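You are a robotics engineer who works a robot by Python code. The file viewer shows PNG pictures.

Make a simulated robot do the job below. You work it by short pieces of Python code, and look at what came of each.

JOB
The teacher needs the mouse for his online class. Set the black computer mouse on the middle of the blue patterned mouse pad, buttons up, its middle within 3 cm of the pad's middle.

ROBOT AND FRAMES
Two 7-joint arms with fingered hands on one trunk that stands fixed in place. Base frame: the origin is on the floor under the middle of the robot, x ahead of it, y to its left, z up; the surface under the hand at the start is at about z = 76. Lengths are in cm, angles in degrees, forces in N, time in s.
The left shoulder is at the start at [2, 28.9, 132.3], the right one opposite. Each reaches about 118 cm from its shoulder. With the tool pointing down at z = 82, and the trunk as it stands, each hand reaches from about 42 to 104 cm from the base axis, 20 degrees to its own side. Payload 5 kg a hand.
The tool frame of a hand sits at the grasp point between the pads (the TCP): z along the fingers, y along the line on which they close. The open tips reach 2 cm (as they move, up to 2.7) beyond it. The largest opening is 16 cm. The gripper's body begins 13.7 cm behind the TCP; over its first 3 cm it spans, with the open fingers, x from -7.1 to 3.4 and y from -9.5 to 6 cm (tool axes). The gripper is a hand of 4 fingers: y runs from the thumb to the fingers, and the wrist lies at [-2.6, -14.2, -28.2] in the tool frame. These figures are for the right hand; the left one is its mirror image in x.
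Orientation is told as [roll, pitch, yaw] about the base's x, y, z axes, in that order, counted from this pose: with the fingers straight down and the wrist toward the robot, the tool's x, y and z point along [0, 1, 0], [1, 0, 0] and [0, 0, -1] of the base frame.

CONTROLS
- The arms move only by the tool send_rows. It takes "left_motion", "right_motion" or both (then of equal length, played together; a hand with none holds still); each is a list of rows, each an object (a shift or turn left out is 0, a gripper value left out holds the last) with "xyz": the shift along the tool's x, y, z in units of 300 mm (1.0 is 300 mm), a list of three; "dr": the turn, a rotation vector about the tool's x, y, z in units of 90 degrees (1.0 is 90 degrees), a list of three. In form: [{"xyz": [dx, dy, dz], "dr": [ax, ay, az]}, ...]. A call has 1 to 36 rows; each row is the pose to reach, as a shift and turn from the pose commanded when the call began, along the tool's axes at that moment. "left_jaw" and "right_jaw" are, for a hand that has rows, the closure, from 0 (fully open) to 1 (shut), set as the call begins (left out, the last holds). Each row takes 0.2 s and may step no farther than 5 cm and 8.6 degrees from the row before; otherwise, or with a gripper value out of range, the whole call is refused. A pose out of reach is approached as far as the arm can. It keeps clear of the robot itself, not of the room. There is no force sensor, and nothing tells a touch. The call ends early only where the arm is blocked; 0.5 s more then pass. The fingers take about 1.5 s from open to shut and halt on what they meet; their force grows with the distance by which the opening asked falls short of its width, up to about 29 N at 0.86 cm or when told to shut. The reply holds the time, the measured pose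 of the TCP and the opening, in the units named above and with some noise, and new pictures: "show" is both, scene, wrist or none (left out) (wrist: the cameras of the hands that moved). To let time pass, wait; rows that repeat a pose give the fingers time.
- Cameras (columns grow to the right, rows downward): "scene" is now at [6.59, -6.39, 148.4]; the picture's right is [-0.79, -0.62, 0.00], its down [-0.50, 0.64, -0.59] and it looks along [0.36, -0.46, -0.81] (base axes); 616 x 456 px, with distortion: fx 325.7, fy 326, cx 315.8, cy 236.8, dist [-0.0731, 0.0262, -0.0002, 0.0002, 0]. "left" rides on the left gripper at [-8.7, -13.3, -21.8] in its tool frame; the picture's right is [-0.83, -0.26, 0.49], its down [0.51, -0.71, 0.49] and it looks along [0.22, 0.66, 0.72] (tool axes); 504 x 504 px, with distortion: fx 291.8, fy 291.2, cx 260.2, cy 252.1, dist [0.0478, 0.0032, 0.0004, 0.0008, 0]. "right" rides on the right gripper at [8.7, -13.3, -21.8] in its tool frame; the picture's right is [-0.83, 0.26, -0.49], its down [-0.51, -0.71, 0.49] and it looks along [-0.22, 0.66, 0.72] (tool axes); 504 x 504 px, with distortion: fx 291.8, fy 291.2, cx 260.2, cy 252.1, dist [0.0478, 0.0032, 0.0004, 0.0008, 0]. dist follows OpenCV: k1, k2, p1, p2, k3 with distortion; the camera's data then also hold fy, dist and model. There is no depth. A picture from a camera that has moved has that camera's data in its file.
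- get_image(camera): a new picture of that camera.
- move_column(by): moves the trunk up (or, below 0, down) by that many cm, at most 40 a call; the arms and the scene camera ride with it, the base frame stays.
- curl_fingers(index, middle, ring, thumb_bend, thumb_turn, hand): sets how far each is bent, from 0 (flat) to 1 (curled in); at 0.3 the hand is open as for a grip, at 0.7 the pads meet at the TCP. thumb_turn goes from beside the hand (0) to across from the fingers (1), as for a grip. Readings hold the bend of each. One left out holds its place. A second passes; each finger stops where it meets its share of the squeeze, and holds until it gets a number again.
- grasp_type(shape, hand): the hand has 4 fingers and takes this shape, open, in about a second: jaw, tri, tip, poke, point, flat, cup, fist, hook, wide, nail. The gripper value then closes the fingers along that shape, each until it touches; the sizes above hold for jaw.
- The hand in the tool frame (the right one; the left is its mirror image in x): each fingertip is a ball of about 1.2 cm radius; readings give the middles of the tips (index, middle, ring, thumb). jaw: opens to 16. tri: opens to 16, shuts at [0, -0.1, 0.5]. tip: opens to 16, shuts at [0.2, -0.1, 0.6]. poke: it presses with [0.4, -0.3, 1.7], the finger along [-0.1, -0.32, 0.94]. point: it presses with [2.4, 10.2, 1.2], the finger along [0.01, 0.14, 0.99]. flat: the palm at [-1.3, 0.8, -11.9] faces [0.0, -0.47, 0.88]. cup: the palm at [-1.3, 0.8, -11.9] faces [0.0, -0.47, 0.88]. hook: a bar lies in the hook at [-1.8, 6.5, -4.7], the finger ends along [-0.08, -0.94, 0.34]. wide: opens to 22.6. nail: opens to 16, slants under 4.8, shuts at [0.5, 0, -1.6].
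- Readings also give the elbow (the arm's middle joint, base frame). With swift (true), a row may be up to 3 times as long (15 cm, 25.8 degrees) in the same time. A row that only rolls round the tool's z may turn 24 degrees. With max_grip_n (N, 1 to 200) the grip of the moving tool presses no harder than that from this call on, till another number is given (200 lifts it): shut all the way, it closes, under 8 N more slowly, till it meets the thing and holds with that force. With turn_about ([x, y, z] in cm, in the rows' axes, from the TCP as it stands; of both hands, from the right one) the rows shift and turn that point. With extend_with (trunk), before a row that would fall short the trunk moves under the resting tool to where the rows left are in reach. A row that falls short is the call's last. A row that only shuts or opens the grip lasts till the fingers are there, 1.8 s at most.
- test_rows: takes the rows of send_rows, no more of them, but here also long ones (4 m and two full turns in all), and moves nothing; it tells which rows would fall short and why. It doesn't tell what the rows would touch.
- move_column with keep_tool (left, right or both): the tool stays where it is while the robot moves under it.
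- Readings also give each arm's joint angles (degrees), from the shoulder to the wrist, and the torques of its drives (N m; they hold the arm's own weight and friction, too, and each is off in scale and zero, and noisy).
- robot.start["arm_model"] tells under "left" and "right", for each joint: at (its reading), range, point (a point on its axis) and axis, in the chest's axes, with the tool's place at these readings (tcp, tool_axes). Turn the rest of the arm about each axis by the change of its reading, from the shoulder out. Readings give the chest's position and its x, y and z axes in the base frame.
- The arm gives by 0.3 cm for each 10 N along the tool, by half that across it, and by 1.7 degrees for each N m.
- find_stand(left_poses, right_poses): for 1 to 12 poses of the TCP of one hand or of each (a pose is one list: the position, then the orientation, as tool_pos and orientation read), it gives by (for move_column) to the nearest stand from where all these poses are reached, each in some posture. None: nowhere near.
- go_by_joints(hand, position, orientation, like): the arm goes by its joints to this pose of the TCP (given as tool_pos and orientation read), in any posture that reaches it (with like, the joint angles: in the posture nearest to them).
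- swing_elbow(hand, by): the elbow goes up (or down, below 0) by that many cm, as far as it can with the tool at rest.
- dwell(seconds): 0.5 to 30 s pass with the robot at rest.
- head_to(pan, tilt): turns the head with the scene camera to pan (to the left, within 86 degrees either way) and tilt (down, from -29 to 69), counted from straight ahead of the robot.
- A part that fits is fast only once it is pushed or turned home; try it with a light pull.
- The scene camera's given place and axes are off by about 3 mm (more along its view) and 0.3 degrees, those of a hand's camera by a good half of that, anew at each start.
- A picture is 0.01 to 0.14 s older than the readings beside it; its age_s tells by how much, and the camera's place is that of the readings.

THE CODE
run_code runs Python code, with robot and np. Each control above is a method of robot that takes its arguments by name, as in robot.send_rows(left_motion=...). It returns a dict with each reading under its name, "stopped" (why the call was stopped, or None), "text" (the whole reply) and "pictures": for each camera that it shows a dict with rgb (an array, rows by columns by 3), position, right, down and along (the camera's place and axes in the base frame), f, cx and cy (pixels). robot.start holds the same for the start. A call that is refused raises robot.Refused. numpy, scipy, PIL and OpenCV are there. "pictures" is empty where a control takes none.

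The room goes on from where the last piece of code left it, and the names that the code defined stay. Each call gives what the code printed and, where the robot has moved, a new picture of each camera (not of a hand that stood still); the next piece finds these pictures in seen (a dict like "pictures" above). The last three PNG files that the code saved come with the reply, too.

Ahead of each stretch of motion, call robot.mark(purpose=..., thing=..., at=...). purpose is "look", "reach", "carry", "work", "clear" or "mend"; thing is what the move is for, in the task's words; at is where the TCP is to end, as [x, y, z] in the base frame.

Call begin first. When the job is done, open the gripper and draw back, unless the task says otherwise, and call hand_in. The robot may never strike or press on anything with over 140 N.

Request:
begin()

```text
The code runs in /workdir/runs/start0.
t: 0.0
left_tool_pos: [68.38, -10.85, 100.74]
left_orientation: [0.0, 0.0, 0.0]
left_finger_gap: 15.94
left_shape: jaw
left_bend: [0.3, 0.3, 0.3, 0.3, 0.97]
left_fingertips: [[-1.16, 9.14, 0.57], [1.89, 9.24, 0.51], [4.84, 9.27, 0.0], [0.05, -9.18, 0.29]]
left_joint angles: [120.9, -2.8, 50.0, 95.4, 77.4, 51.5, -74.9]
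left_joint torques: [55.69, 9.6, 19.56, -22.04, -4.02, 0.74, -0.48]
left_elbow: [41.45, 23.75, 153.41]
right_tool_pos: [47.79, -67.45, 101.73]
right_orientation: [0.1, 0.0, 0.0]
right_finger_gap: 15.95
right_shape: jaw
right_bend: [0.3, 0.3, 0.3, 0.3, 0.97]
right_fingertips: [[1.09, 9.13, 0.47], [-1.89, 9.23, 0.59], [-4.79, 9.3, -0.01], [-0.05, -9.36, 0.31]]
right_joint angles: [145.5, 20.4, -51.2, 117.0, -85.7, 42.3, 46.8]
right_joint torques: [35.47, -17.77, -6.62, -19.21, 1.42, 4.17, 0.1]
right_elbow: [26.82, -46.81, 164.47]
trunk travel left (down, up): [-32.5, 36.5]
chest position: [0.97, -0.56, 132.21]
chest axes: [[1.0, 0.0001, -0.007], [0.0, 1.0, 0.0041], [0.007, -0.0041, 1.0]]
head pan, tilt: [-51.9, 53.7]
at 0 s; pictures: scene, right, left
```

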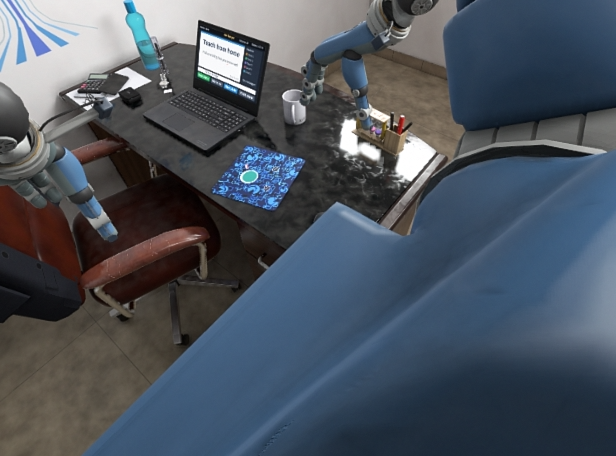

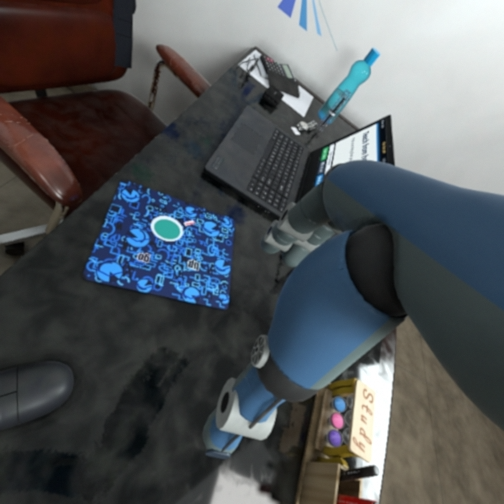

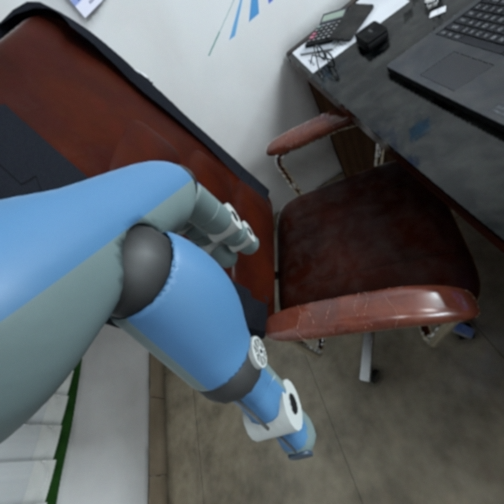

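```python
from PIL import Image
import cv2
print(robot.start.keys())
P=robot.start['pictures']
for k,v in P.items():
    print(k,{a:(b if a!='rgb' else b.shape) for a,b in v.items()})
print(robot.start['arm_model'])
Image.fromarray(P['scene']['rgb']).resize((1848,1368),Image.LANCZOS).save('s.png')
Image.fromarray(P['right']['rgb']).resize((1512,1512),Image.LANCZOS).save('r.png')
```

```text
dict_keys(['stopped', 'text', 't', 'left_tool_pos', 'left_orientation', 'left_finger_gap', 'left_shape', 'left_bend', 'left_fingertips', 'left_joint angles', 'left_joint torques', 'left_elbow', 'right_tool_pos', 'right_orientation', 'right_finger_gap', 'right_shape', 'right_bend', 'right_fingertips', 'right_joint angles', 'right_joint torques', 'right_elbow', 'trunk travel left (down, up)', 'chest position', 'chest axes', 'head pan, tilt', 'pictures', 'arm_model'])
scene {'position': array([  6.59,  -6.39, 148.4 ]), 'right': array([-0.7872, -0.6167,  0.003 ]), 'down': array([-0.5009,  0.6364, -0.5866]), 'along': array([ 0.3599, -0.4632, -0.8099]), 'f': 325.7, 'cx': 315.8, 'cy': 236.8, 'fy': 326.0, 'dist': array([-0.0731,  0.0262, -0.0002,  0.0002,  0.    ]), 'model': 'radial', 'age_s': 0.041, 'rgb': (456, 616, 3)}
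right {'position': array([ 34.38, -58.81, 123.76]), 'right': array([ 0.258 , -0.8353,  0.4856]), 'down': array([-0.7101, -0.5047, -0.4909]), 'along': array([ 0.6551, -0.2182, -0.7233]), 'f': 291.8, 'cx': 260.2, 'cy': 252.1, 'fy': 291.2, 'dist': array([0.0478, 0.0032, 0.0004, 0.0008, 0.    ]), 'model': 'radial', 'age_s': 0.026, 'rgb': (504, 504, 3)}
left {'position': array([ 55.31, -19.37, 122.52]), 'right': array([-0.259 , -0.8339, -0.4874]), 'down': array([-0.7105,  0.5063, -0.4887]), 'along': array([ 0.6543,  0.2197, -0.7237]), 'f': 291.8, 'cx': 260.2, 'cy': 252.1, 'fy': 291.2, 'dist': array([0.0478, 0.0032, 0.0004, 0.0008, 0.    ]), 'model': 'radial', 'age_s': 0.03, 'rgb': (504, 504, 3)}
{'left': {'at': [120.92, -2.82, 50.01, 95.4, 77.37, 51.45, -74.92], 'range': [[-66.0, 170.0], [-23.0, 147.0], [-147.0, 147.0], [2.0, 144.0], [-164.0, 164.0], [-115.0, 115.0], [-172.0, 172.0]], 'point': [[1.08, 21.36, 0.02], [1.08, 29.44, -0.02], [12.53, 28.81, 6.95], [40.28, 24.68, 21.25], [46.23, 14.23, 14.78], [52.41, -7.1, -2.4], [55.78, -7.13, -6.75]], 'axis': [[0.0, -1.0, 0.0041], [-0.5198, 0.0035, 0.8543], [-0.8532, 0.0472, -0.5194], [0.4253, 0.6392, -0.6407], [-0.2201, 0.7597, 0.6118], [0.7636, -0.2561, 0.5927], [-0.6119, 0.006, 0.7909]], 'slides': [False, False, False, False, False, False, False], 'tcp': [67.01, -9.95, -30.39], 'tool_axes': [[0.0003, 1.0, -0.0073], [0.9999, -0.0002, 0.0127], [0.0127, -0.0073, -0.9999]]}, 'right': {'at': [145.51, 20.41, -51.16, 116.96, -85.75, 42.25, 46.78], 'range': [[-66.0, 170.0], [-23.0, 147.0], [-147.0, 147.0], [2.0, 144.0], [-164.0, 164.0], [-115.0, 115.0], [-172.0, 172.0]], 'point': [[1.08, -20.29, 0.18], [1.08, -28.37, 0.22], [8.13, -33.01, 10.65], [25.84, -46.36, 33.0], [29.22, -55.13, 23.09], [31.71, -69.06, -1.15], [35.08, -69.09, -5.5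]], 'axis': [[0.0, -1.0, 0.0041], [0.8281, -0.0023, -0.5605], [0.5253, -0.3456, 0.7775], [0.7677, 0.5867, -0.2578], [0.089, -0.496, -0.8638], [0.576, -0.6819, 0.4509], [0.6122, -0.0056, -0.7907]], 'slides': [False, False, False, False, False, False, False], 'tcp': [46.33, -66.61, -29.18], 'tool_axes': [[0.0003, 1.0, -0.0069], [0.9999, -0.0002, 0.0131], [0.0131, -0.0069, -0.9999]]}}
at 0 s; pictures: s.png, r.png
```

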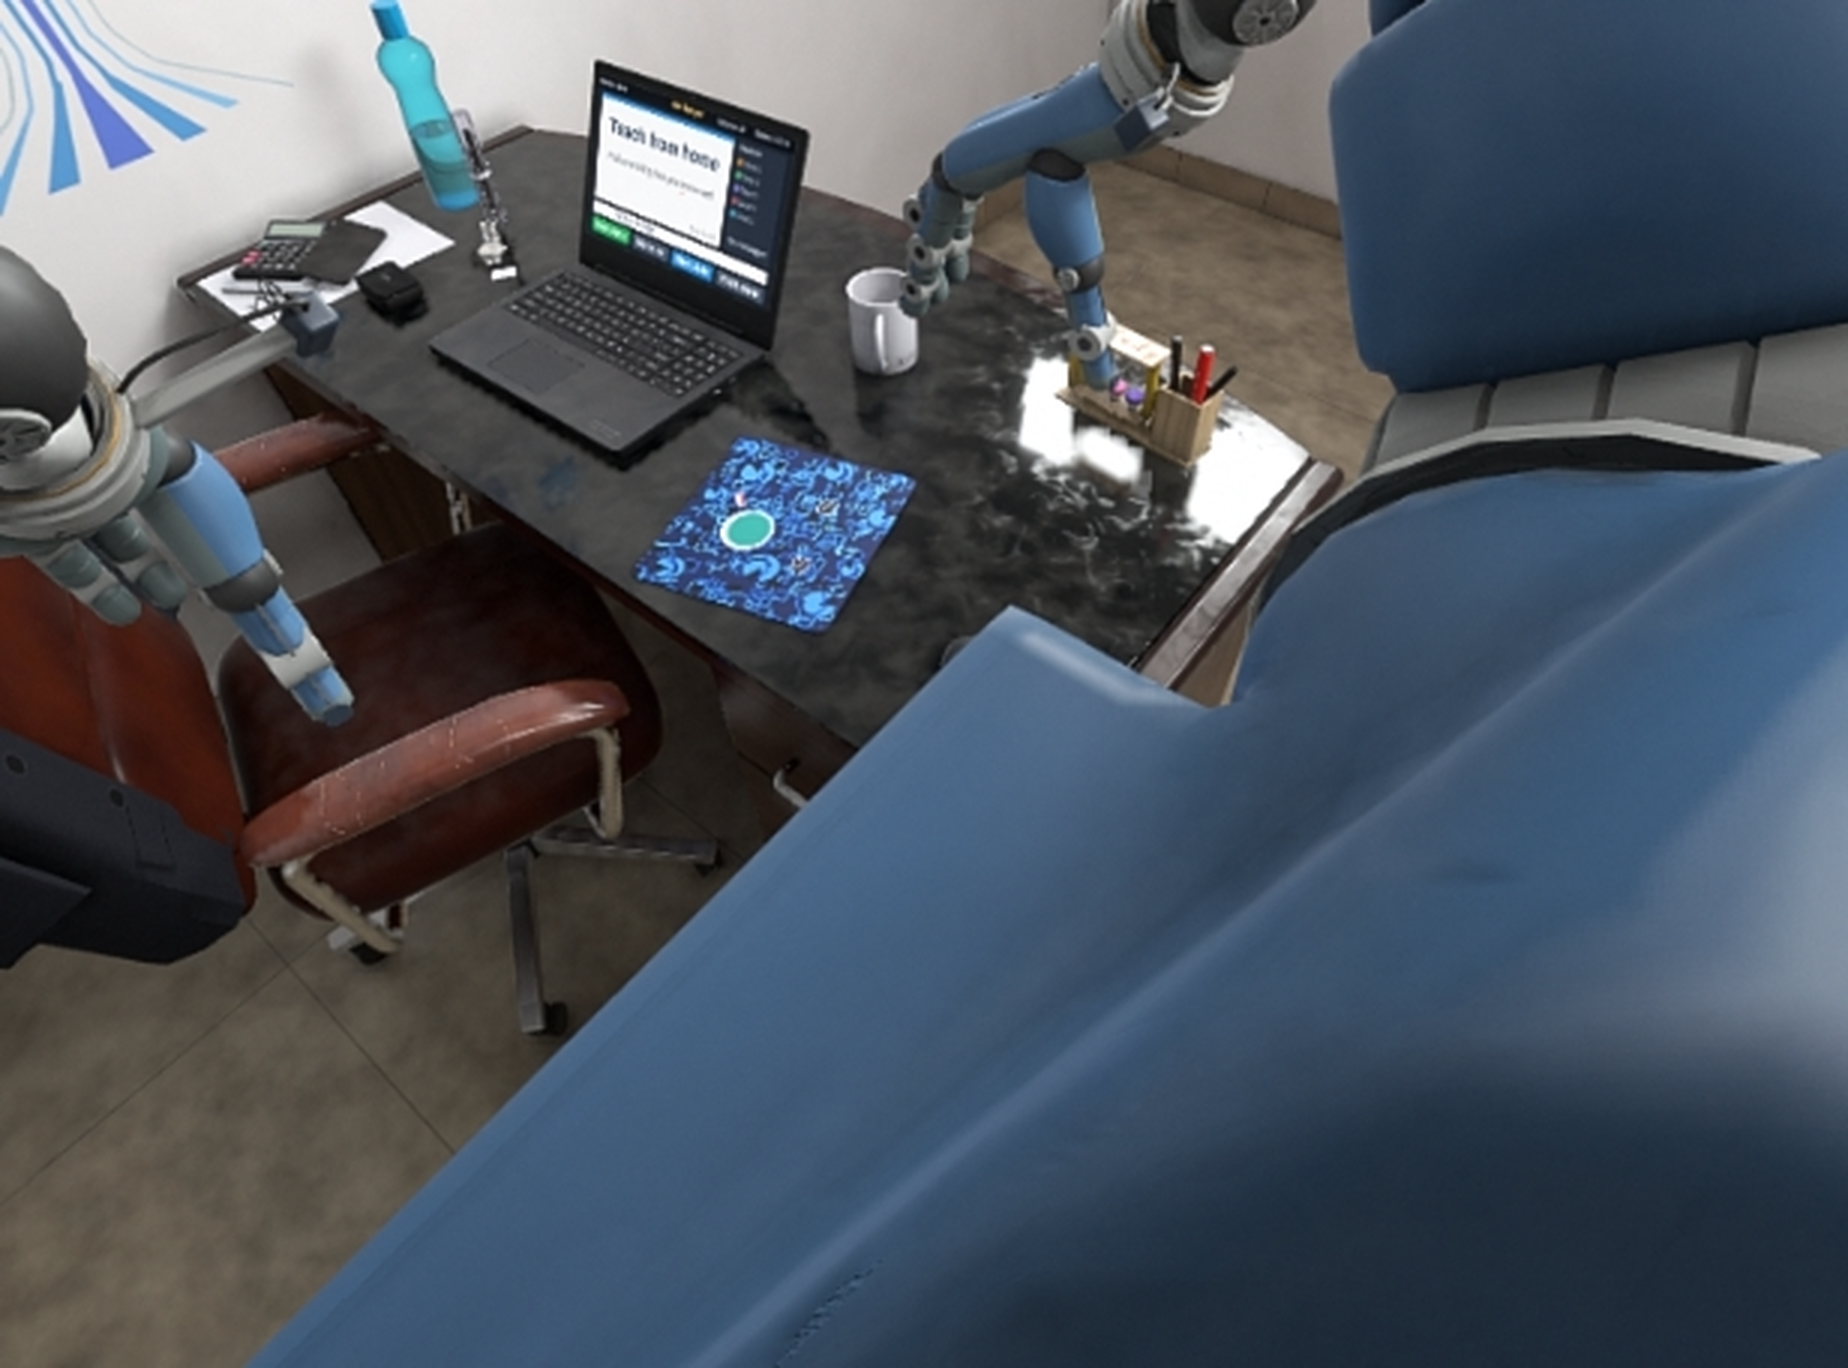

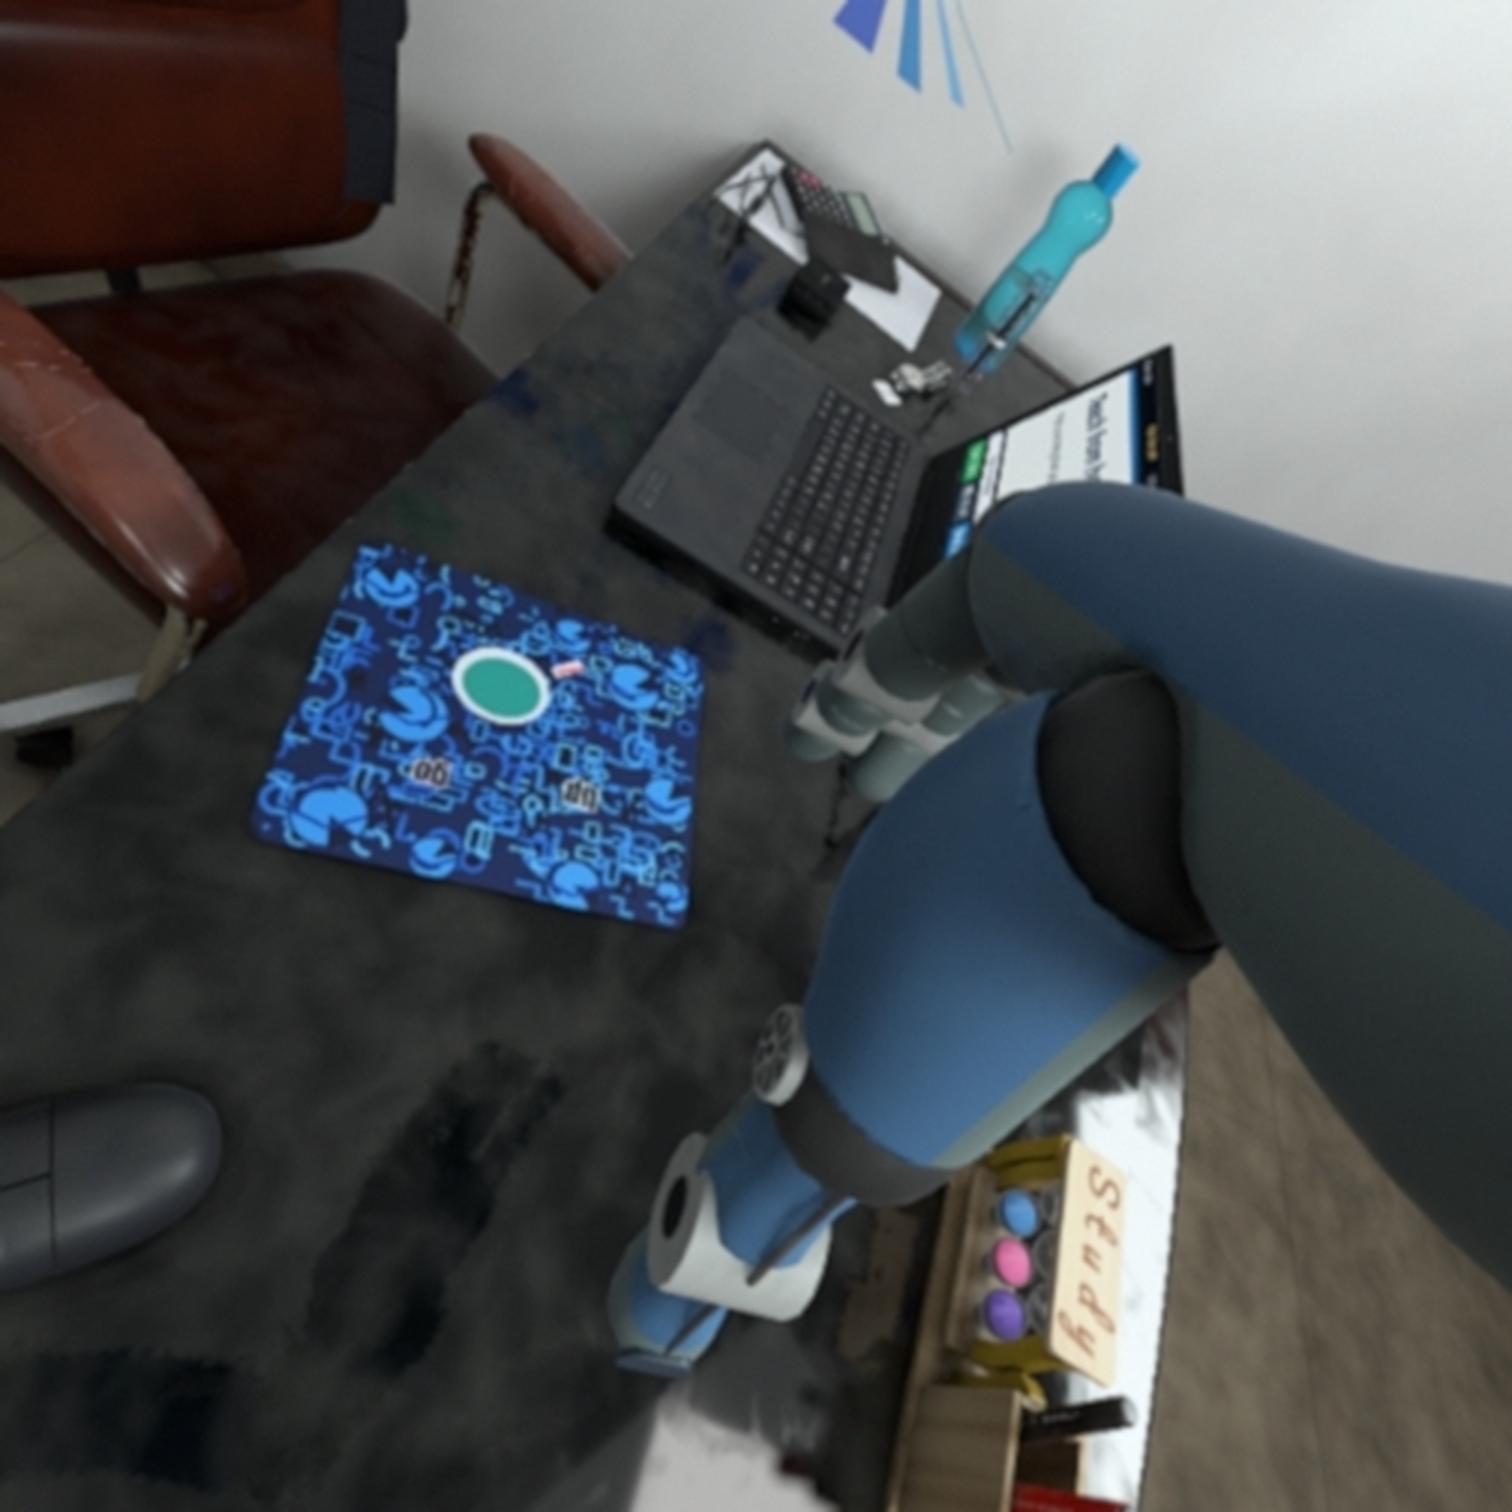

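```python
def Kd(c):
    K=np.array([[c['f'],0,c['cx']],[0,c.get('fy',c['f']),c['cy']],[0,0,1]]);return K,np.array(c['dist'],float)
def ray(c,u,v):
    K,d=Kd(c)
    x,y=cv2.undistortPointsIter(np.array([[[u,v]]],float),K,d,None,None,(3,100,1e-9))[0,0]
    r=x*np.array(c['right'])+y*np.array(c['down'])+np.array(c['along']);return r/np.linalg.norm(r)
def onz(c,u,v,z):
    r=ray(c,u,v);p=np.array(c['position']);return p+r*(z-p[2])/r[2]
def proj(c,X):
    K,d=Kd(c);X=np.atleast_2d(X)-np.array(c['position'])
    Y=np.stack([X@c['right'],X@c['down'],X@c['along']],1)
    return cv2.projectPoints(Y,np.zeros(3),np.zeros(3),K,d)[0][:,0]
def tri(obs):
    A=np.zeros((3,3));b=np.zeros(3)
    for c,u,v in obs:
        r=ray(c,u,v);M=np.eye(3)-np.outer(r,r);A+=M;b+=M@c['position']
    X=np.linalg.solve(A,b)
    return X,[np.linalg.norm(np.cross(X-c['position'],ray(c,u,v))).round(2) for c,u,v in obs]
S0,R0=P['scene'],P['right']
f=lambda a:((a[0]+.5)/3-.5,(a[1]+.5)/3-.5)
sc=[(632,577),(738,434),(920,478),(826,634)]
rc=[(360,538),(706,652),(686,932),(246,836)]
for a,b in zip(sc,rc):
    print(tri([(S0,*f(a)),(R0,*f(b))]), onz(S0,*f(a),76).round(1), onz(R0,*f(b),76).round(1))
print('circle',tri([(S0,*f((748,530))),(R0,*f((501,686)))]))
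for p in [(222,1130),(150,1085),(50,1100),(50,1175),(55,1270),(0,1190),(0,1290),(0,1110)]:
    print(p,onz(R0,*f(p),76).round(1),onz(R0,*f(p),78).round(1),onz(R0,*f(p),79.5).round(1))
print(onz(S0,*f((945,655)),77),onz(S0,*f((970,635)),77))
print('desk edge', [onz(R0,*f(p),76).round(1) for p in [(0,830),(250,610),(520,370),(715,195)]], [onz(S0,*f(p),76).round(1) for p in [(855,745),(600,570),(1140,660),(1310,460),(1170,685),(1340,470)]])
print('mug',onz(S0,*f((885,360)),76),'holder',onz(S0,*f((1190,462)),76),onz(S0,*f((1060,400)),76),'laptop',onz(S0,*f((625,465)),76),onz(S0,*f((770,360)),76))
im=Image.fromarray(S0['rgb']).crop((280,180,400,260)).resize((1440,960),Image.BICUBIC)
im=im.point(lambda x:int(255*(x/255)**0.6));im.save('s.png')
im=Image.fromarray(R0['rgb']).crop((0,330,140,470)).resize((1120,1120),Image.BICUBIC)
im=im.point(lambda x:int(255*(x/255)**0.6));im.save('r.png')
```

```text
(array([ 75.14005658, -41.28258998,  75.70202228]), [np.float64(0.1), np.float64(0.1)]) [ 74.7 -41.1  76. ] [ 75.  -41.4  76. ]
(array([ 83.54426051, -64.66504595,  75.24462012]), [np.float64(0.14), np.float64(0.14)]) [ 82.6 -64.   76. ] [ 83.  -64.6  76. ]
(array([ 61.16677389, -71.33947864,  75.64723862]), [np.float64(0.07), np.float64(0.07)]) [ 61. -71.  76.] [ 60.9 -71.3  76. ]
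(array([ 54.15305933, -47.94247757,  75.64957565]), [np.float64(0.08), np.float64(0.08)]) [ 53.8 -47.7  76. ] [ 54.1 -48.   76. ]
circle (array([ 70.63447874, -53.66957112,  75.50671313]), [np.float64(0.03), np.float64(0.03)])
(222, 1130) [ 42.1 -55.2  76. ] [ 41.8 -55.4  78. ] [ 41.6 -55.5  79.5]
(150, 1085) [ 42.7 -51.8  76. ] [ 42.3 -52.   78. ] [ 42.1 -52.3  79.5]
(50, 1100) [ 41.  -49.1  76. ] [ 40.7 -49.5  78. ] [ 40.5 -49.8  79.5]
(50, 1175) [ 38.8 -50.9  76. ] [ 38.6 -51.3  78. ] [ 38.4 -51.5  79.5]
(55, 1270) [ 36.2 -53.2  76. ] [ 36.1 -53.5  78. ] [ 36.1 -53.6  79.5]
(0, 1190) [ 37.8 -49.9  76. ] [ 37.7 -50.3  78. ] [ 37.6 -50.5  79.5]
(0, 1290) [ 35.2 -52.1  76. ] [ 35.2 -52.4  78. ] [ 35.2 -52.6  79.5]
(0, 1110) [ 40.1 -48.   76. ] [ 39.9 -48.4  78. ] [ 39.7 -48.8  79.5]
[ 42.61156861 -52.18475254  77.        ] [ 42.25660134 -55.60187938  77.        ]
desk edge [array([ 49.6, -40.1,  76. ]), array([ 66.1, -40.1,  76. ]), array([ 99.6, -40.5,  76. ]), array([149.6, -41.5,  76. ])] [array([ 43. , -39.7,  76. ]), array([ 78.1, -39.7,  76. ]), array([ 28.1, -63.9,  76. ]), array([  28.1, -101.4,   76. ]), array([ 24.3, -63. ,  76. ]), array([  24.7, -102. ,   76. ])]
mug [ 78.47810497 -85.60476631  76.        ] holder [ 38.75101967 -92.25947791  76.        ] [ 56.70366757 -92.44076396  76.        ] laptop [ 88.85449131 -52.24372443  76.        ] [ 89.90477744 -76.76193352  76.        ]
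at 0 s; pictures: s.png, r.png
```

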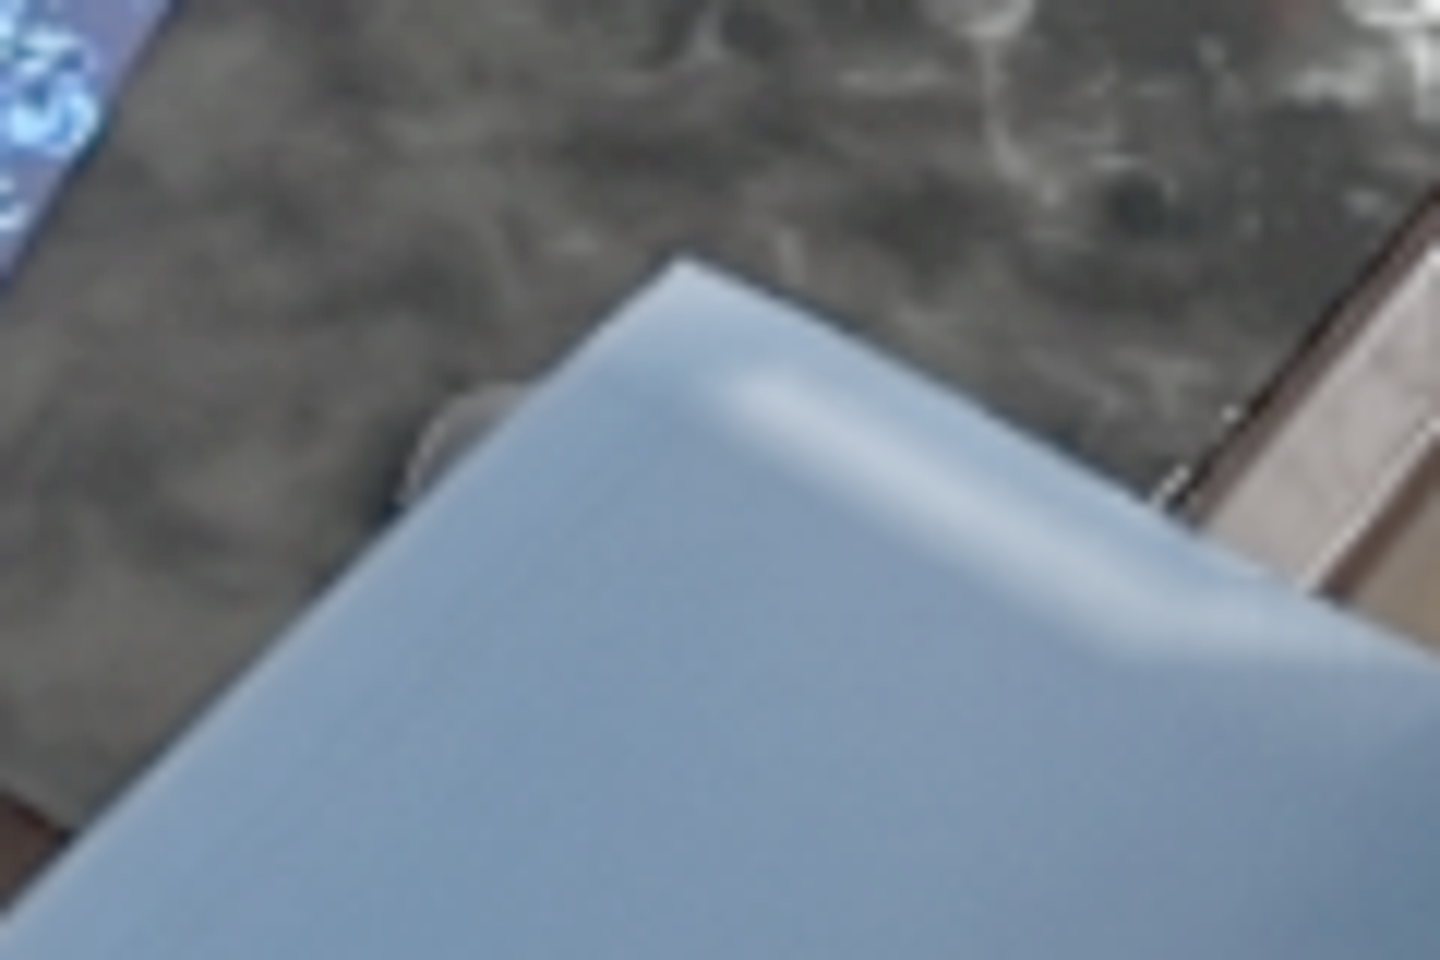

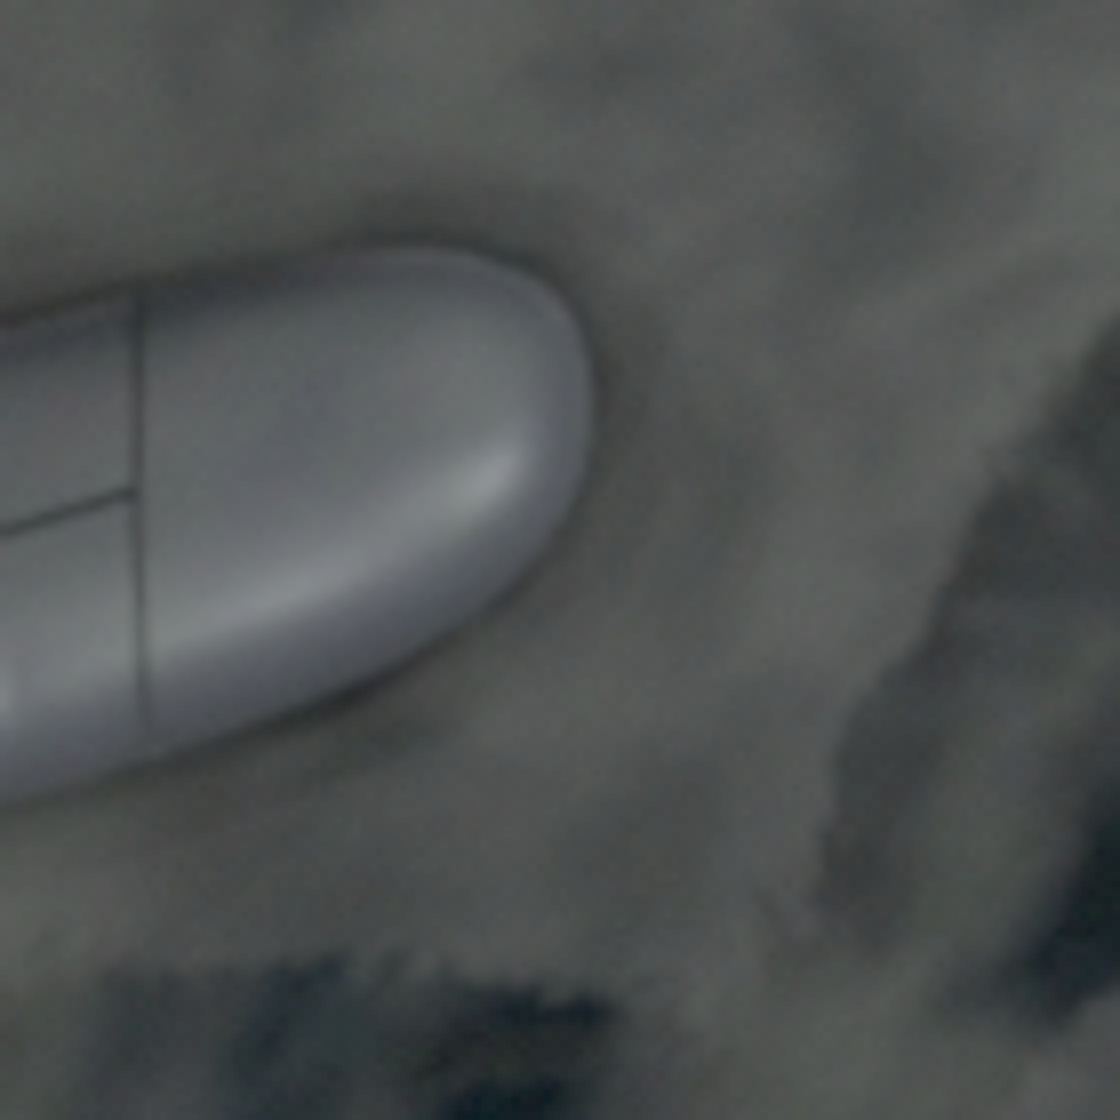

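```python
from scipy.spatial.transform import Rotation as Rot
Rb=np.array([[0,1,0],[1,0,0],[0,0,-1.]]).T
def Rof(o): return Rot.from_euler('xyz',o,degrees=True).as_matrix()@Rb
def rows_of(p0,o0,poses):
    R=Rof(o0);out=[]
    for p,o in poses:
        out.append({'xyz':(R.T@(np.array(p)-np.array(p0))/30).tolist(),'dr':(Rot.from_matrix(R.T@Rof(o)).as_rotvec(degrees=True)/90).tolist()})
    return out
def ease(n):
    s=np.arange(1,n+1)/n;return 0.5-0.5*np.cos(np.pi*s)
def line(p0,o0,p1,o1,n):
    p0,o0,p1,o1=map(lambda a:np.array(a,float),(p0,o0,p1,o1))
    return [(p0+(p1-p0)*s,o0+(o1-o0)*s) for s in ease(n)]
cp=np.array(robot.start['right_tool_pos']);co=np.array([0.,0,0])
poses=[([38.7,-51.5,90],[0,0,40]),([38.7,-51.5,78.2],[0,0,40]),([38.7,-51.5,86],[0,0,40]),([68.5,-56.3,86],[0,0,20]),([68.5,-56.3,78.5],[0,0,20]),([68.5,-56.3,78.5],[0,0,40]),([66,-58,97],[0,0,20])]
print(robot.test_rows(right_motion=rows_of(cp,co,poses))['text'])
def topview(c,z,x0,x1,y0,y1,s=40,g=0.6):
    xs=np.arange(x1,x0,-1/s);ys=np.arange(y1,y0,-1/s)
    X,Y=np.meshgrid(xs,ys,indexing='ij')
    uv=proj(c,np.stack([X.ravel(),Y.ravel(),np.full(X.size,z)],1)).astype(np.float32).reshape(*X.shape,2)
    im=cv2.remap(c['rgb'],uv[...,0],uv[...,1],cv2.INTER_CUBIC)
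    im=(255*(im/255.)**g).astype(np.uint8)
    for x in range(int(np.ceil(x0)),int(x1)+1):
        if x%2==0:
            r=int((x1-x)*s);cv2.line(im,(0,r),(12,r),(255,255,0),1);cv2.putText(im,str(x),(14,r+4),0,0.45,(255,255,0),1)
            for y in range(int(np.ceil(y0)),int(y1)+1):
                if y%2==0: cv2.circle(im,(int((y1-y)*s),r),2,(255,255,0),-1)
    for y in range(int(np.ceil(y0)),int(y1)+1):
        if y%2==0:
            q=int((y1-y)*s);cv2.putText(im,str(y),(q-14,14),0,0.45,(255,255,0),1)
    return im
Image.fromarray(topview(R0,77.0,28,50,-62,-40)).save('r.png')
Image.fromarray(np.hstack([topview(R0,75.6,50,88,-76,-36,20,1),topview(S0,75.6,50,88,-76,-36,20,1)])).save('s.png')
```

```text
every row is in reach
right fingertips at the last pose, as now bent (base frame): [[74.0, -53.7, 96.8], [75.1, -56.5, 96.7], [76.2, -59.2, 97.3], [57.1, -61.1, 97.0]]
at 0 s; pictures: scene, r.png, s.png
```

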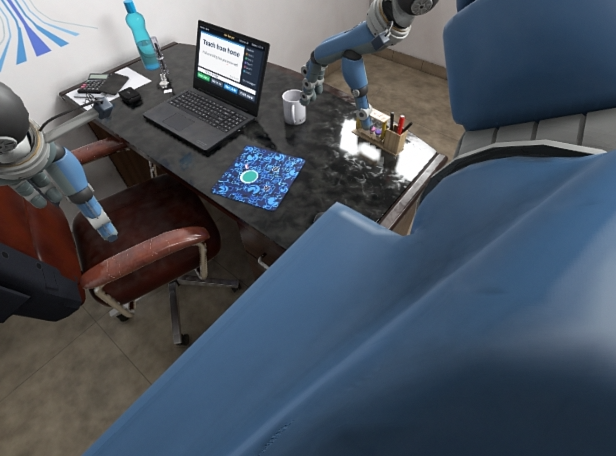

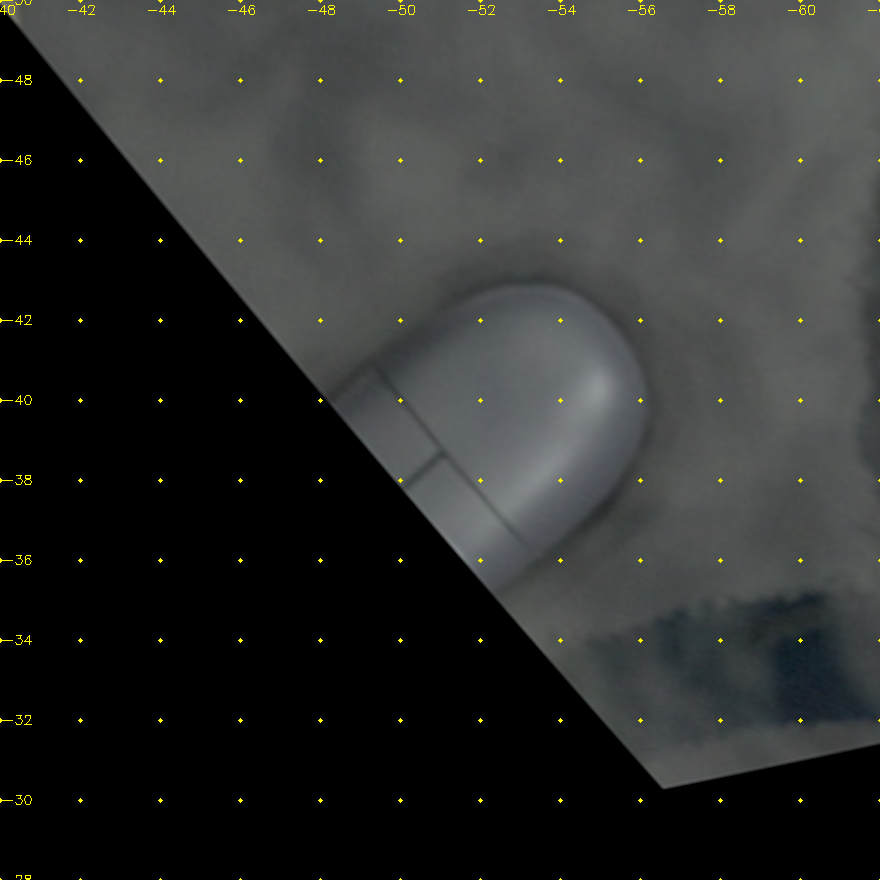

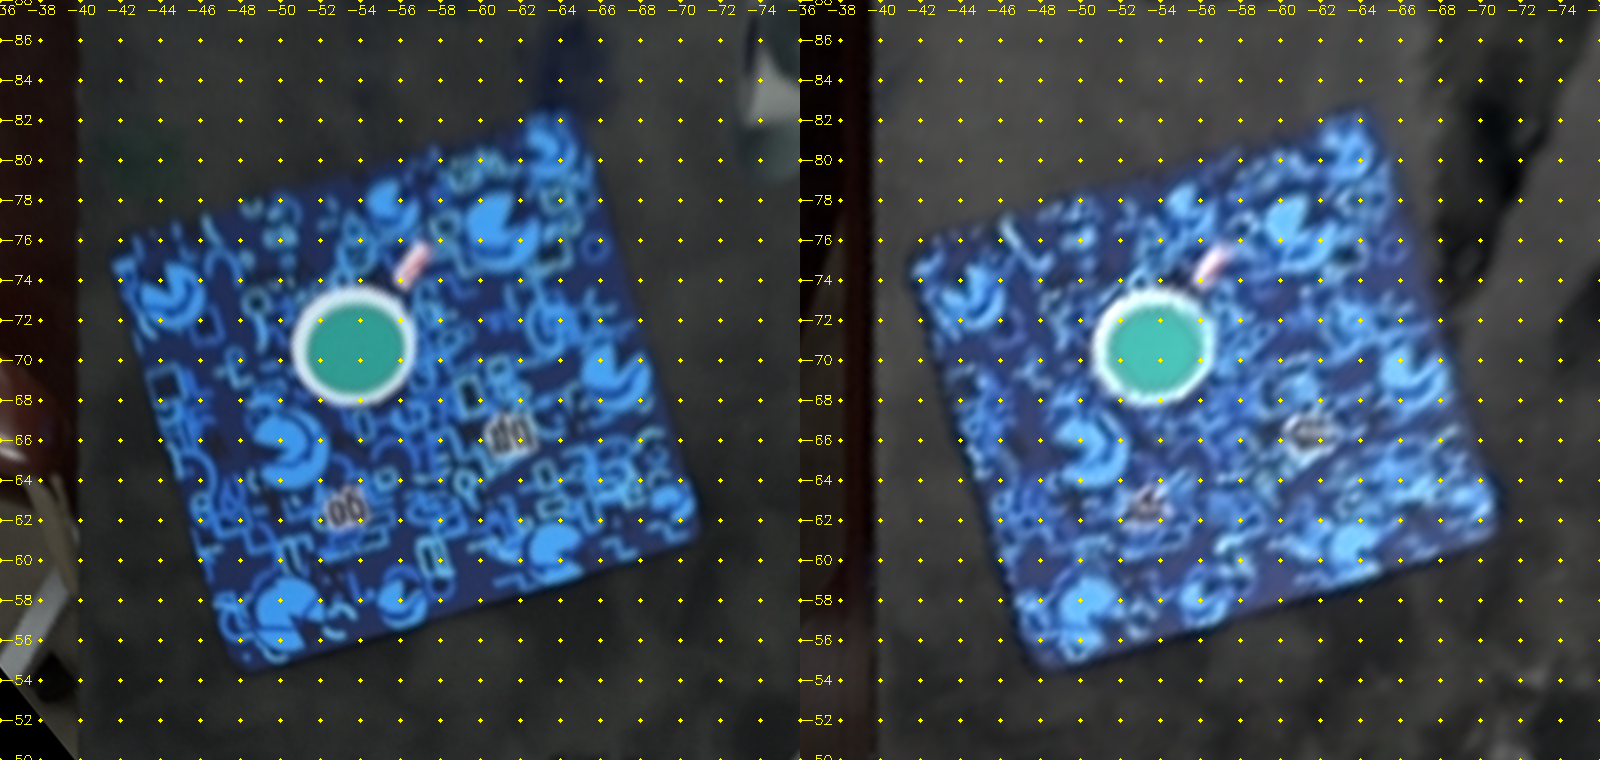

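```python
def go(poses,**kw):
    global cp,co
    r=robot.send_rows(right_motion=rows_of(cp,co,poses),**kw)
    cp,co=np.array(poses[-1][0],float),np.array(poses[-1][1],float)
    print('stopped',r['stopped'])
    for k in r:
        if k.startswith('right_') or k in('t','chest position'): print(k,r[k])
    return r
robot.mark(purpose='reach',thing='black computer mouse',at=[38.7,-51.6,78.2])
r=robot.grasp_type(shape='tri',hand='right');print(r['right_fingertips'],r['right_bend'])
r=go(line(cp,co,[38.7,-51.6,88],[0,0,40],10))
```

```text
[[1.55, 9.06, 0.47], [-1.6, 9.21, 0.59], [-4.55, -1.1, -8.41], [-0.05, -9.36, 0.31]] [0.31, 0.3, 0.94, 0.3, 0.97]
stopped None
t 4.6
right_tool_pos [38.68, -51.63, 88.2]
right_orientation [-0.1, 0.2, 40.0]
right_finger_gap 15.8
right_shape tri
right_bend [0.31, 0.3, 0.95, 0.3, 0.97]
right_fingertips [[1.55, 9.06, 0.47], [-1.51, 9.21, 0.63], [-4.52, -1.08, -8.73], [-0.05, -9.36, 0.31]]
right_joint angles [135.1, 29.6, -40.2, 126.0, -89.8, 47.8, 3.8]
right_joint torques [34.61, -14.3, -3.4, -7.91, -0.13, 5.37, 0.16]
right_elbow [30.56, -52.78, 157.33]
chest position [0.83, -0.42, 132.29]
at 5 s; pictures: scene, right
```

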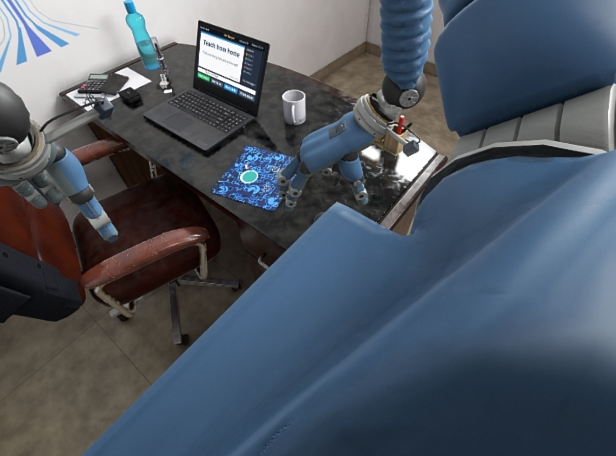

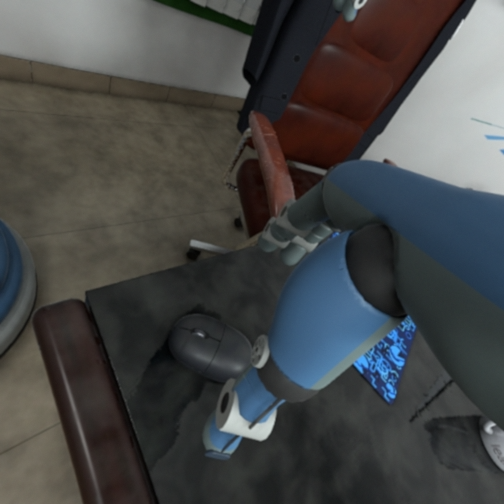

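```python
R1=seen['right'];S1=seen['scene']
print({a:b for a,b in R1.items() if a!='rgb'})
im=Image.fromarray(R1['rgb']).crop((150,290,280,410)).resize((1300,1200),Image.BICUBIC)
im=im.point(lambda x:int(255*(x/255)**0.55));im.save('r.png')
Image.fromarray(np.hstack([topview(R0,77,28,48,-60,-42),topview(R1,77,28,48,-60,-42)])).save('s.png')
```

```text
{'position': array([ 22.76, -53.53, 110.09]), 'right': array([ 0.7334, -0.4727,  0.4884]), 'down': array([-0.2193, -0.8448, -0.4881]), 'along': array([ 0.6434,  0.2508, -0.7233]), 'f': 291.8, 'cx': 260.2, 'cy': 252.1, 'fy': 291.2, 'dist': array([0.0478, 0.0032, 0.0004, 0.0008, 0.    ]), 'model': 'radial', 'age_s': 0.035}
at 5 s; pictures: r.png, s.png
```

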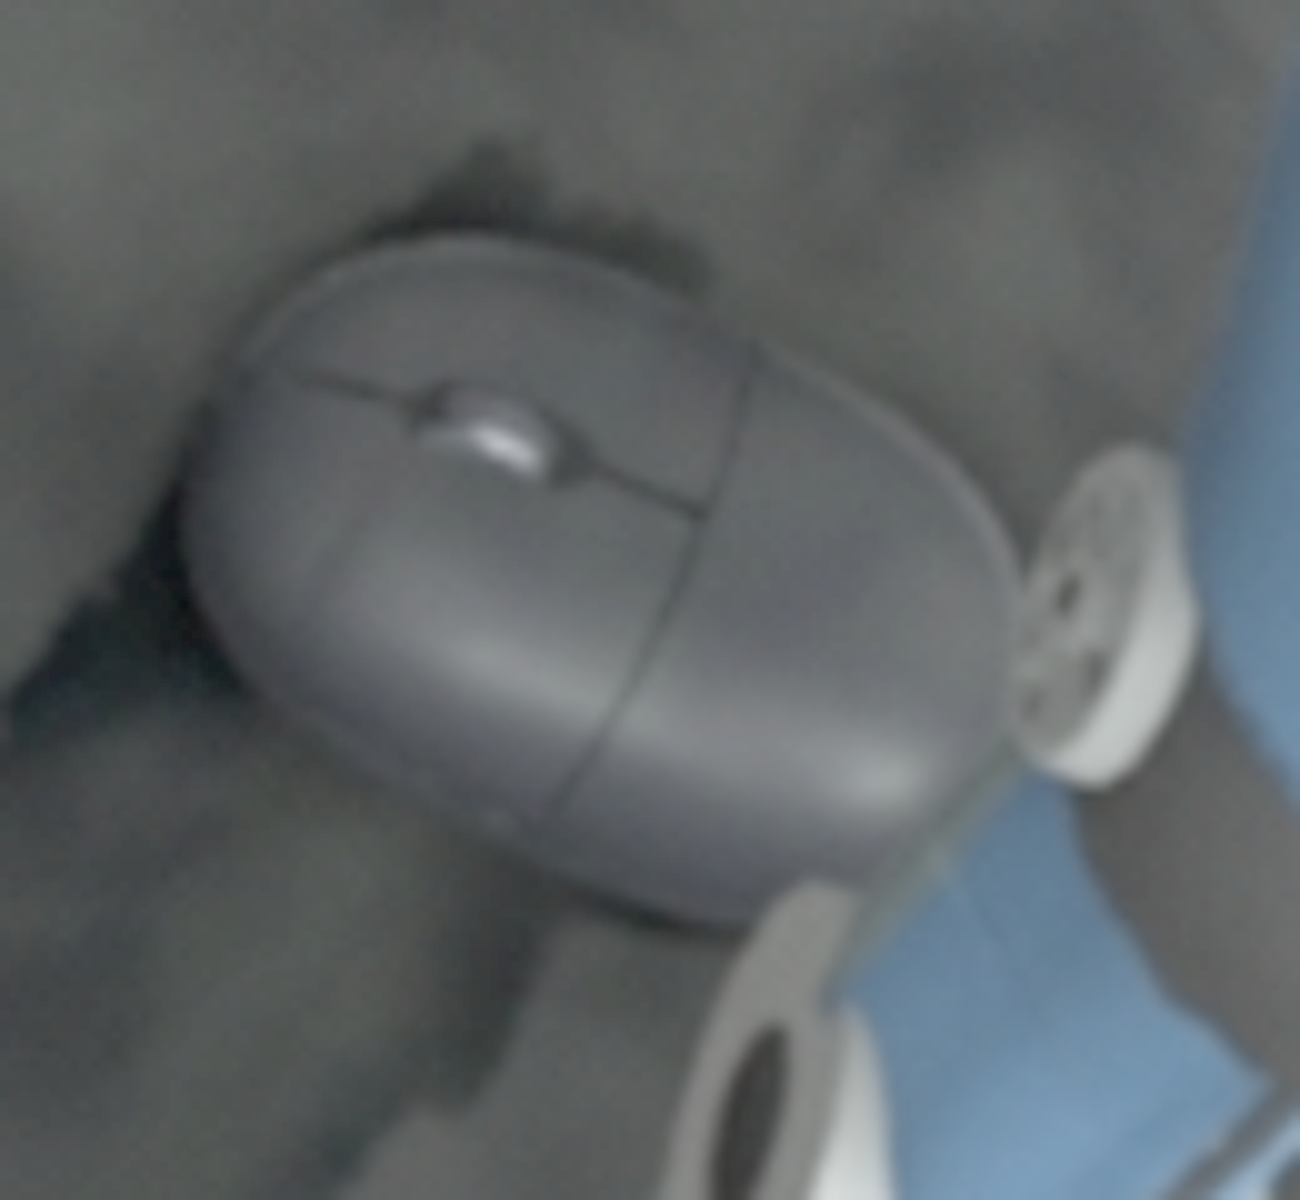

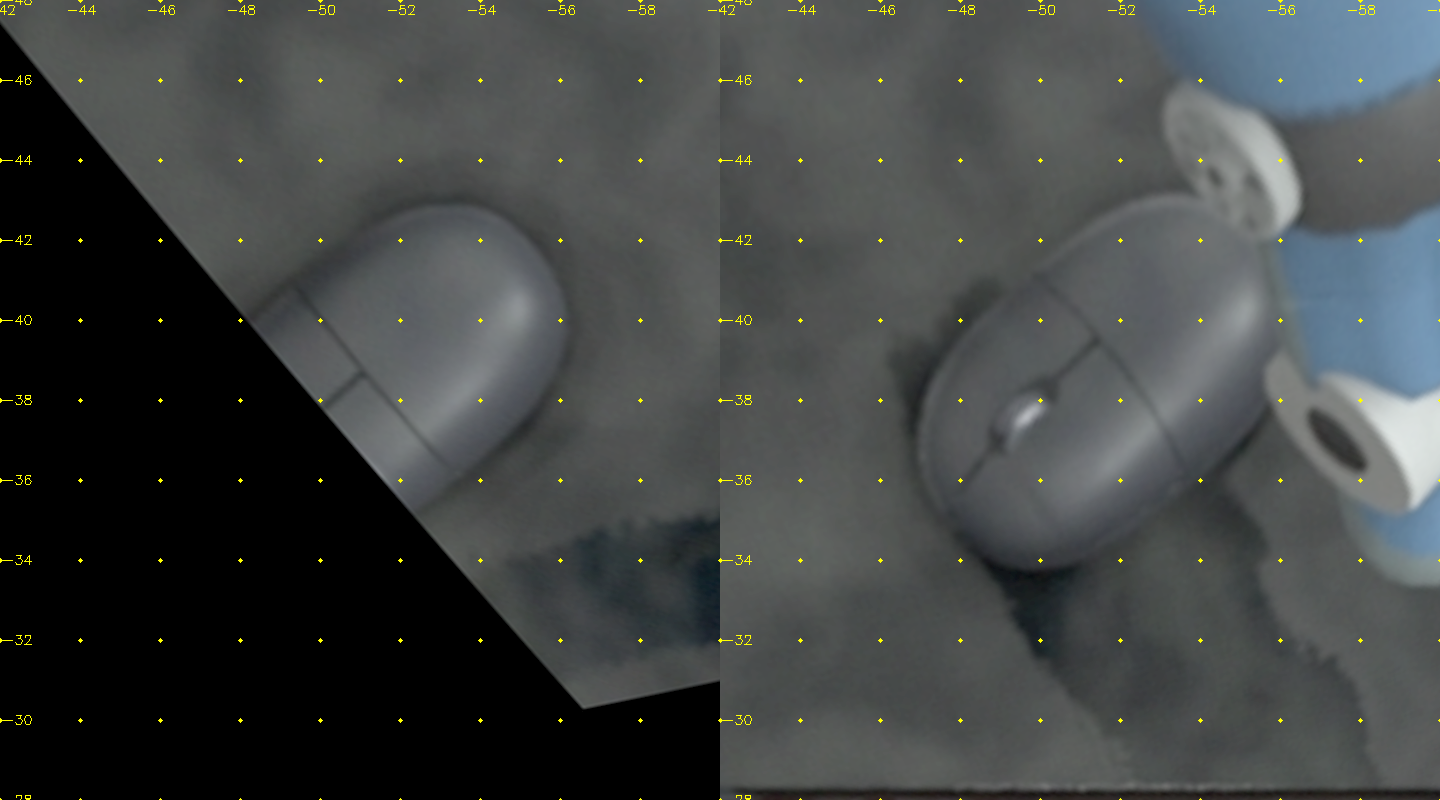

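```python
a=lambda u,v:(0+(u+.5)/8-.5,330+(v+.5)/8-.5)
b=lambda u,v:(150+(u+.5)/10-.5,290+(v+.5)/10-.5)
print('T',tri([(R0,*a(139,492)),(R1,*b(706,516))]))
print('near seam end',tri([(R0,*a(146,735)),(R1,*b(540,828))]))
# desk height by texture
def samp(c,z,x0,x1,y0,y1,s=8):
    X,Y=np.meshgrid(np.arange(x0,x1,1/s),np.arange(y0,y1,1/s),indexing='ij')
    uv=proj(c,np.stack([X.ravel(),Y.ravel(),np.full(X.size,z)],1)).astype(np.float32).reshape(*X.shape,2)
    return cv2.remap(c['rgb'].astype(np.float32).mean(2),uv[...,0],uv[...,1],cv2.INTER_LINEAR)
for name,box in [('desk',(44,51,-51,-44)),('pad',(58,64,-68,-62))]:
  res=[]
  for z in np.arange(74,77,0.1):
    A=samp(R0,z,*box);B=samp(R1,z,*box)
    A=cv2.GaussianBlur(A,(0,0),1.5)-cv2.GaussianBlur(A,(0,0),12);B=cv2.GaussianBlur(B,(0,0),1.5)-cv2.GaussianBlur(B,(0,0),12)
    res.append((round(np.corrcoef(A.ravel(),B.ravel())[0,1],3),round(z,1)))
  print(name,sorted(res)[-4:])
# silhouette fit
from scipy.optimize import least_squares
o0=[a(*p) for p in [(5,325),(140,283),(300,253),(420,245),(520,270),(580,330),(595,400),(580,490),(530,570),(440,640),(330,698),(150,765),(5,805)]]
o1=[b(*p) for p in [(470,232),(370,248),(280,310),(220,400),(185,500),(205,610),(280,710),(400,790),(520,852),(640,905),(730,925),(600,262),(700,312),(800,365),(900,420),(980,500),(1020,580)]]
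def model(q):
    x,y,th,L,W,H,n,m,zc=q
    t=np.linspace(0,2*np.pi,120);p=np.linspace(0,np.pi/2,20)
    T,Pp=np.meshgrid(t,p);sp=lambda v,e:np.sign(v)*np.abs(v)**(2/e)
    u=L/2*sp(np.cos(T),n)*sp(np.cos(Pp),m);v=W/2*sp(np.sin(T),n)*sp(np.cos(Pp),m);w=zc+(H-zc)*sp(np.sin(Pp),m)
    c,s=np.cos(np.radians(th)),np.sin(np.radians(th))
    return np.stack([x+c*u-s*v,y+s*u+c*v,w],-1).reshape(-1,3)
def resid(q):
    M=model(q);out=[]
    for c,o in((R0,o0),(R1,o1)):
        h=cv2.convexHull(proj(c,M).astype(np.float32))
        out+=[cv2.pointPolygonTest(h,(float(u),float(v)),True) for u,v in o]
    return out+[(q[6]-2.5)*.3,(q[7]-2.3)*.3,(q[8]-76.2)*.5,(q[5]-78.7)*1]
s=least_squares(resid,[38.4,-51.5,131,10.5,6.4,78.7,2.5,2.3,76.2],diff_step=1e-3);print(s.x.round(2),np.round(s.fun,1))
```

```text
T (array([ 38.48745224, -51.54288235,  79.15630397]), [np.float64(0.06), np.float64(0.06)])
near seam end (array([ 36.2007242 , -53.44723705,  77.16295316]), [np.float64(0.21), np.float64(0.21)])
desk [(np.float64(0.776), np.float64(75.7)), (np.float64(0.778), np.float64(75.4)), (np.float64(0.778), np.float64(75.5)), (np.float64(0.779), np.float64(75.6))]
pad [(np.float64(0.842), np.float64(75.8)), (np.float64(0.858), np.float64(76.1)), (np.float64(0.859), np.float64(75.9)), (np.float64(0.865), np.float64(76.0))]
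[ 38.66 -51.49 129.86  10.15   6.35  78.26   2.67   3.63  75.58] [-0.4 -1.  -0.4 -0.1  0.6  0.3 -0.1  0.5  0.2  0.1 -0.1 -0.2  0.4  0.2
  0.1 -0.2 -0.1 -0.1  0.1 -0.   0.3  0.  -0.4 -0.4  0.5  1.1  1.  -0.1
 -0.6 -1.1  0.1  0.4 -0.3 -0.4]
at 5 s; pictures: none, as the robot has not moved
```

```python
robot.mark(purpose='reach',thing='black computer mouse',at=[38.6,-51.55,78.2])
r=go(line(cp,co,[38.6,-51.55,78.2],[0,0,40],8),right_jaw=0.38)
```

```text
stopped None
t 6.6
right_tool_pos [38.25, -51.37, 78.4]
right_orientation [-0.1, 0.2, 40.0]
right_finger_gap 9.79
right_shape tri
right_bend [0.45, 0.45, 0.95, 0.47, 0.99]
right_fingertips [[1.47, 6.08, 0.73], [-1.54, 6.18, 0.62], [-4.53, -1.11, -8.66], [0.14, -6.32, 0.48]]
right_joint angles [122.4, 37.7, -30.5, 119.7, -82.1, 45.8, -5.9]
right_joint torques [34.02, -10.52, -1.61, -4.31, -0.35, 5.46, 0.03]
right_elbow [32.28, -57.42, 148.01]
chest position [0.95, -0.51, 132.23]
at 7 s; pictures: scene, right
```

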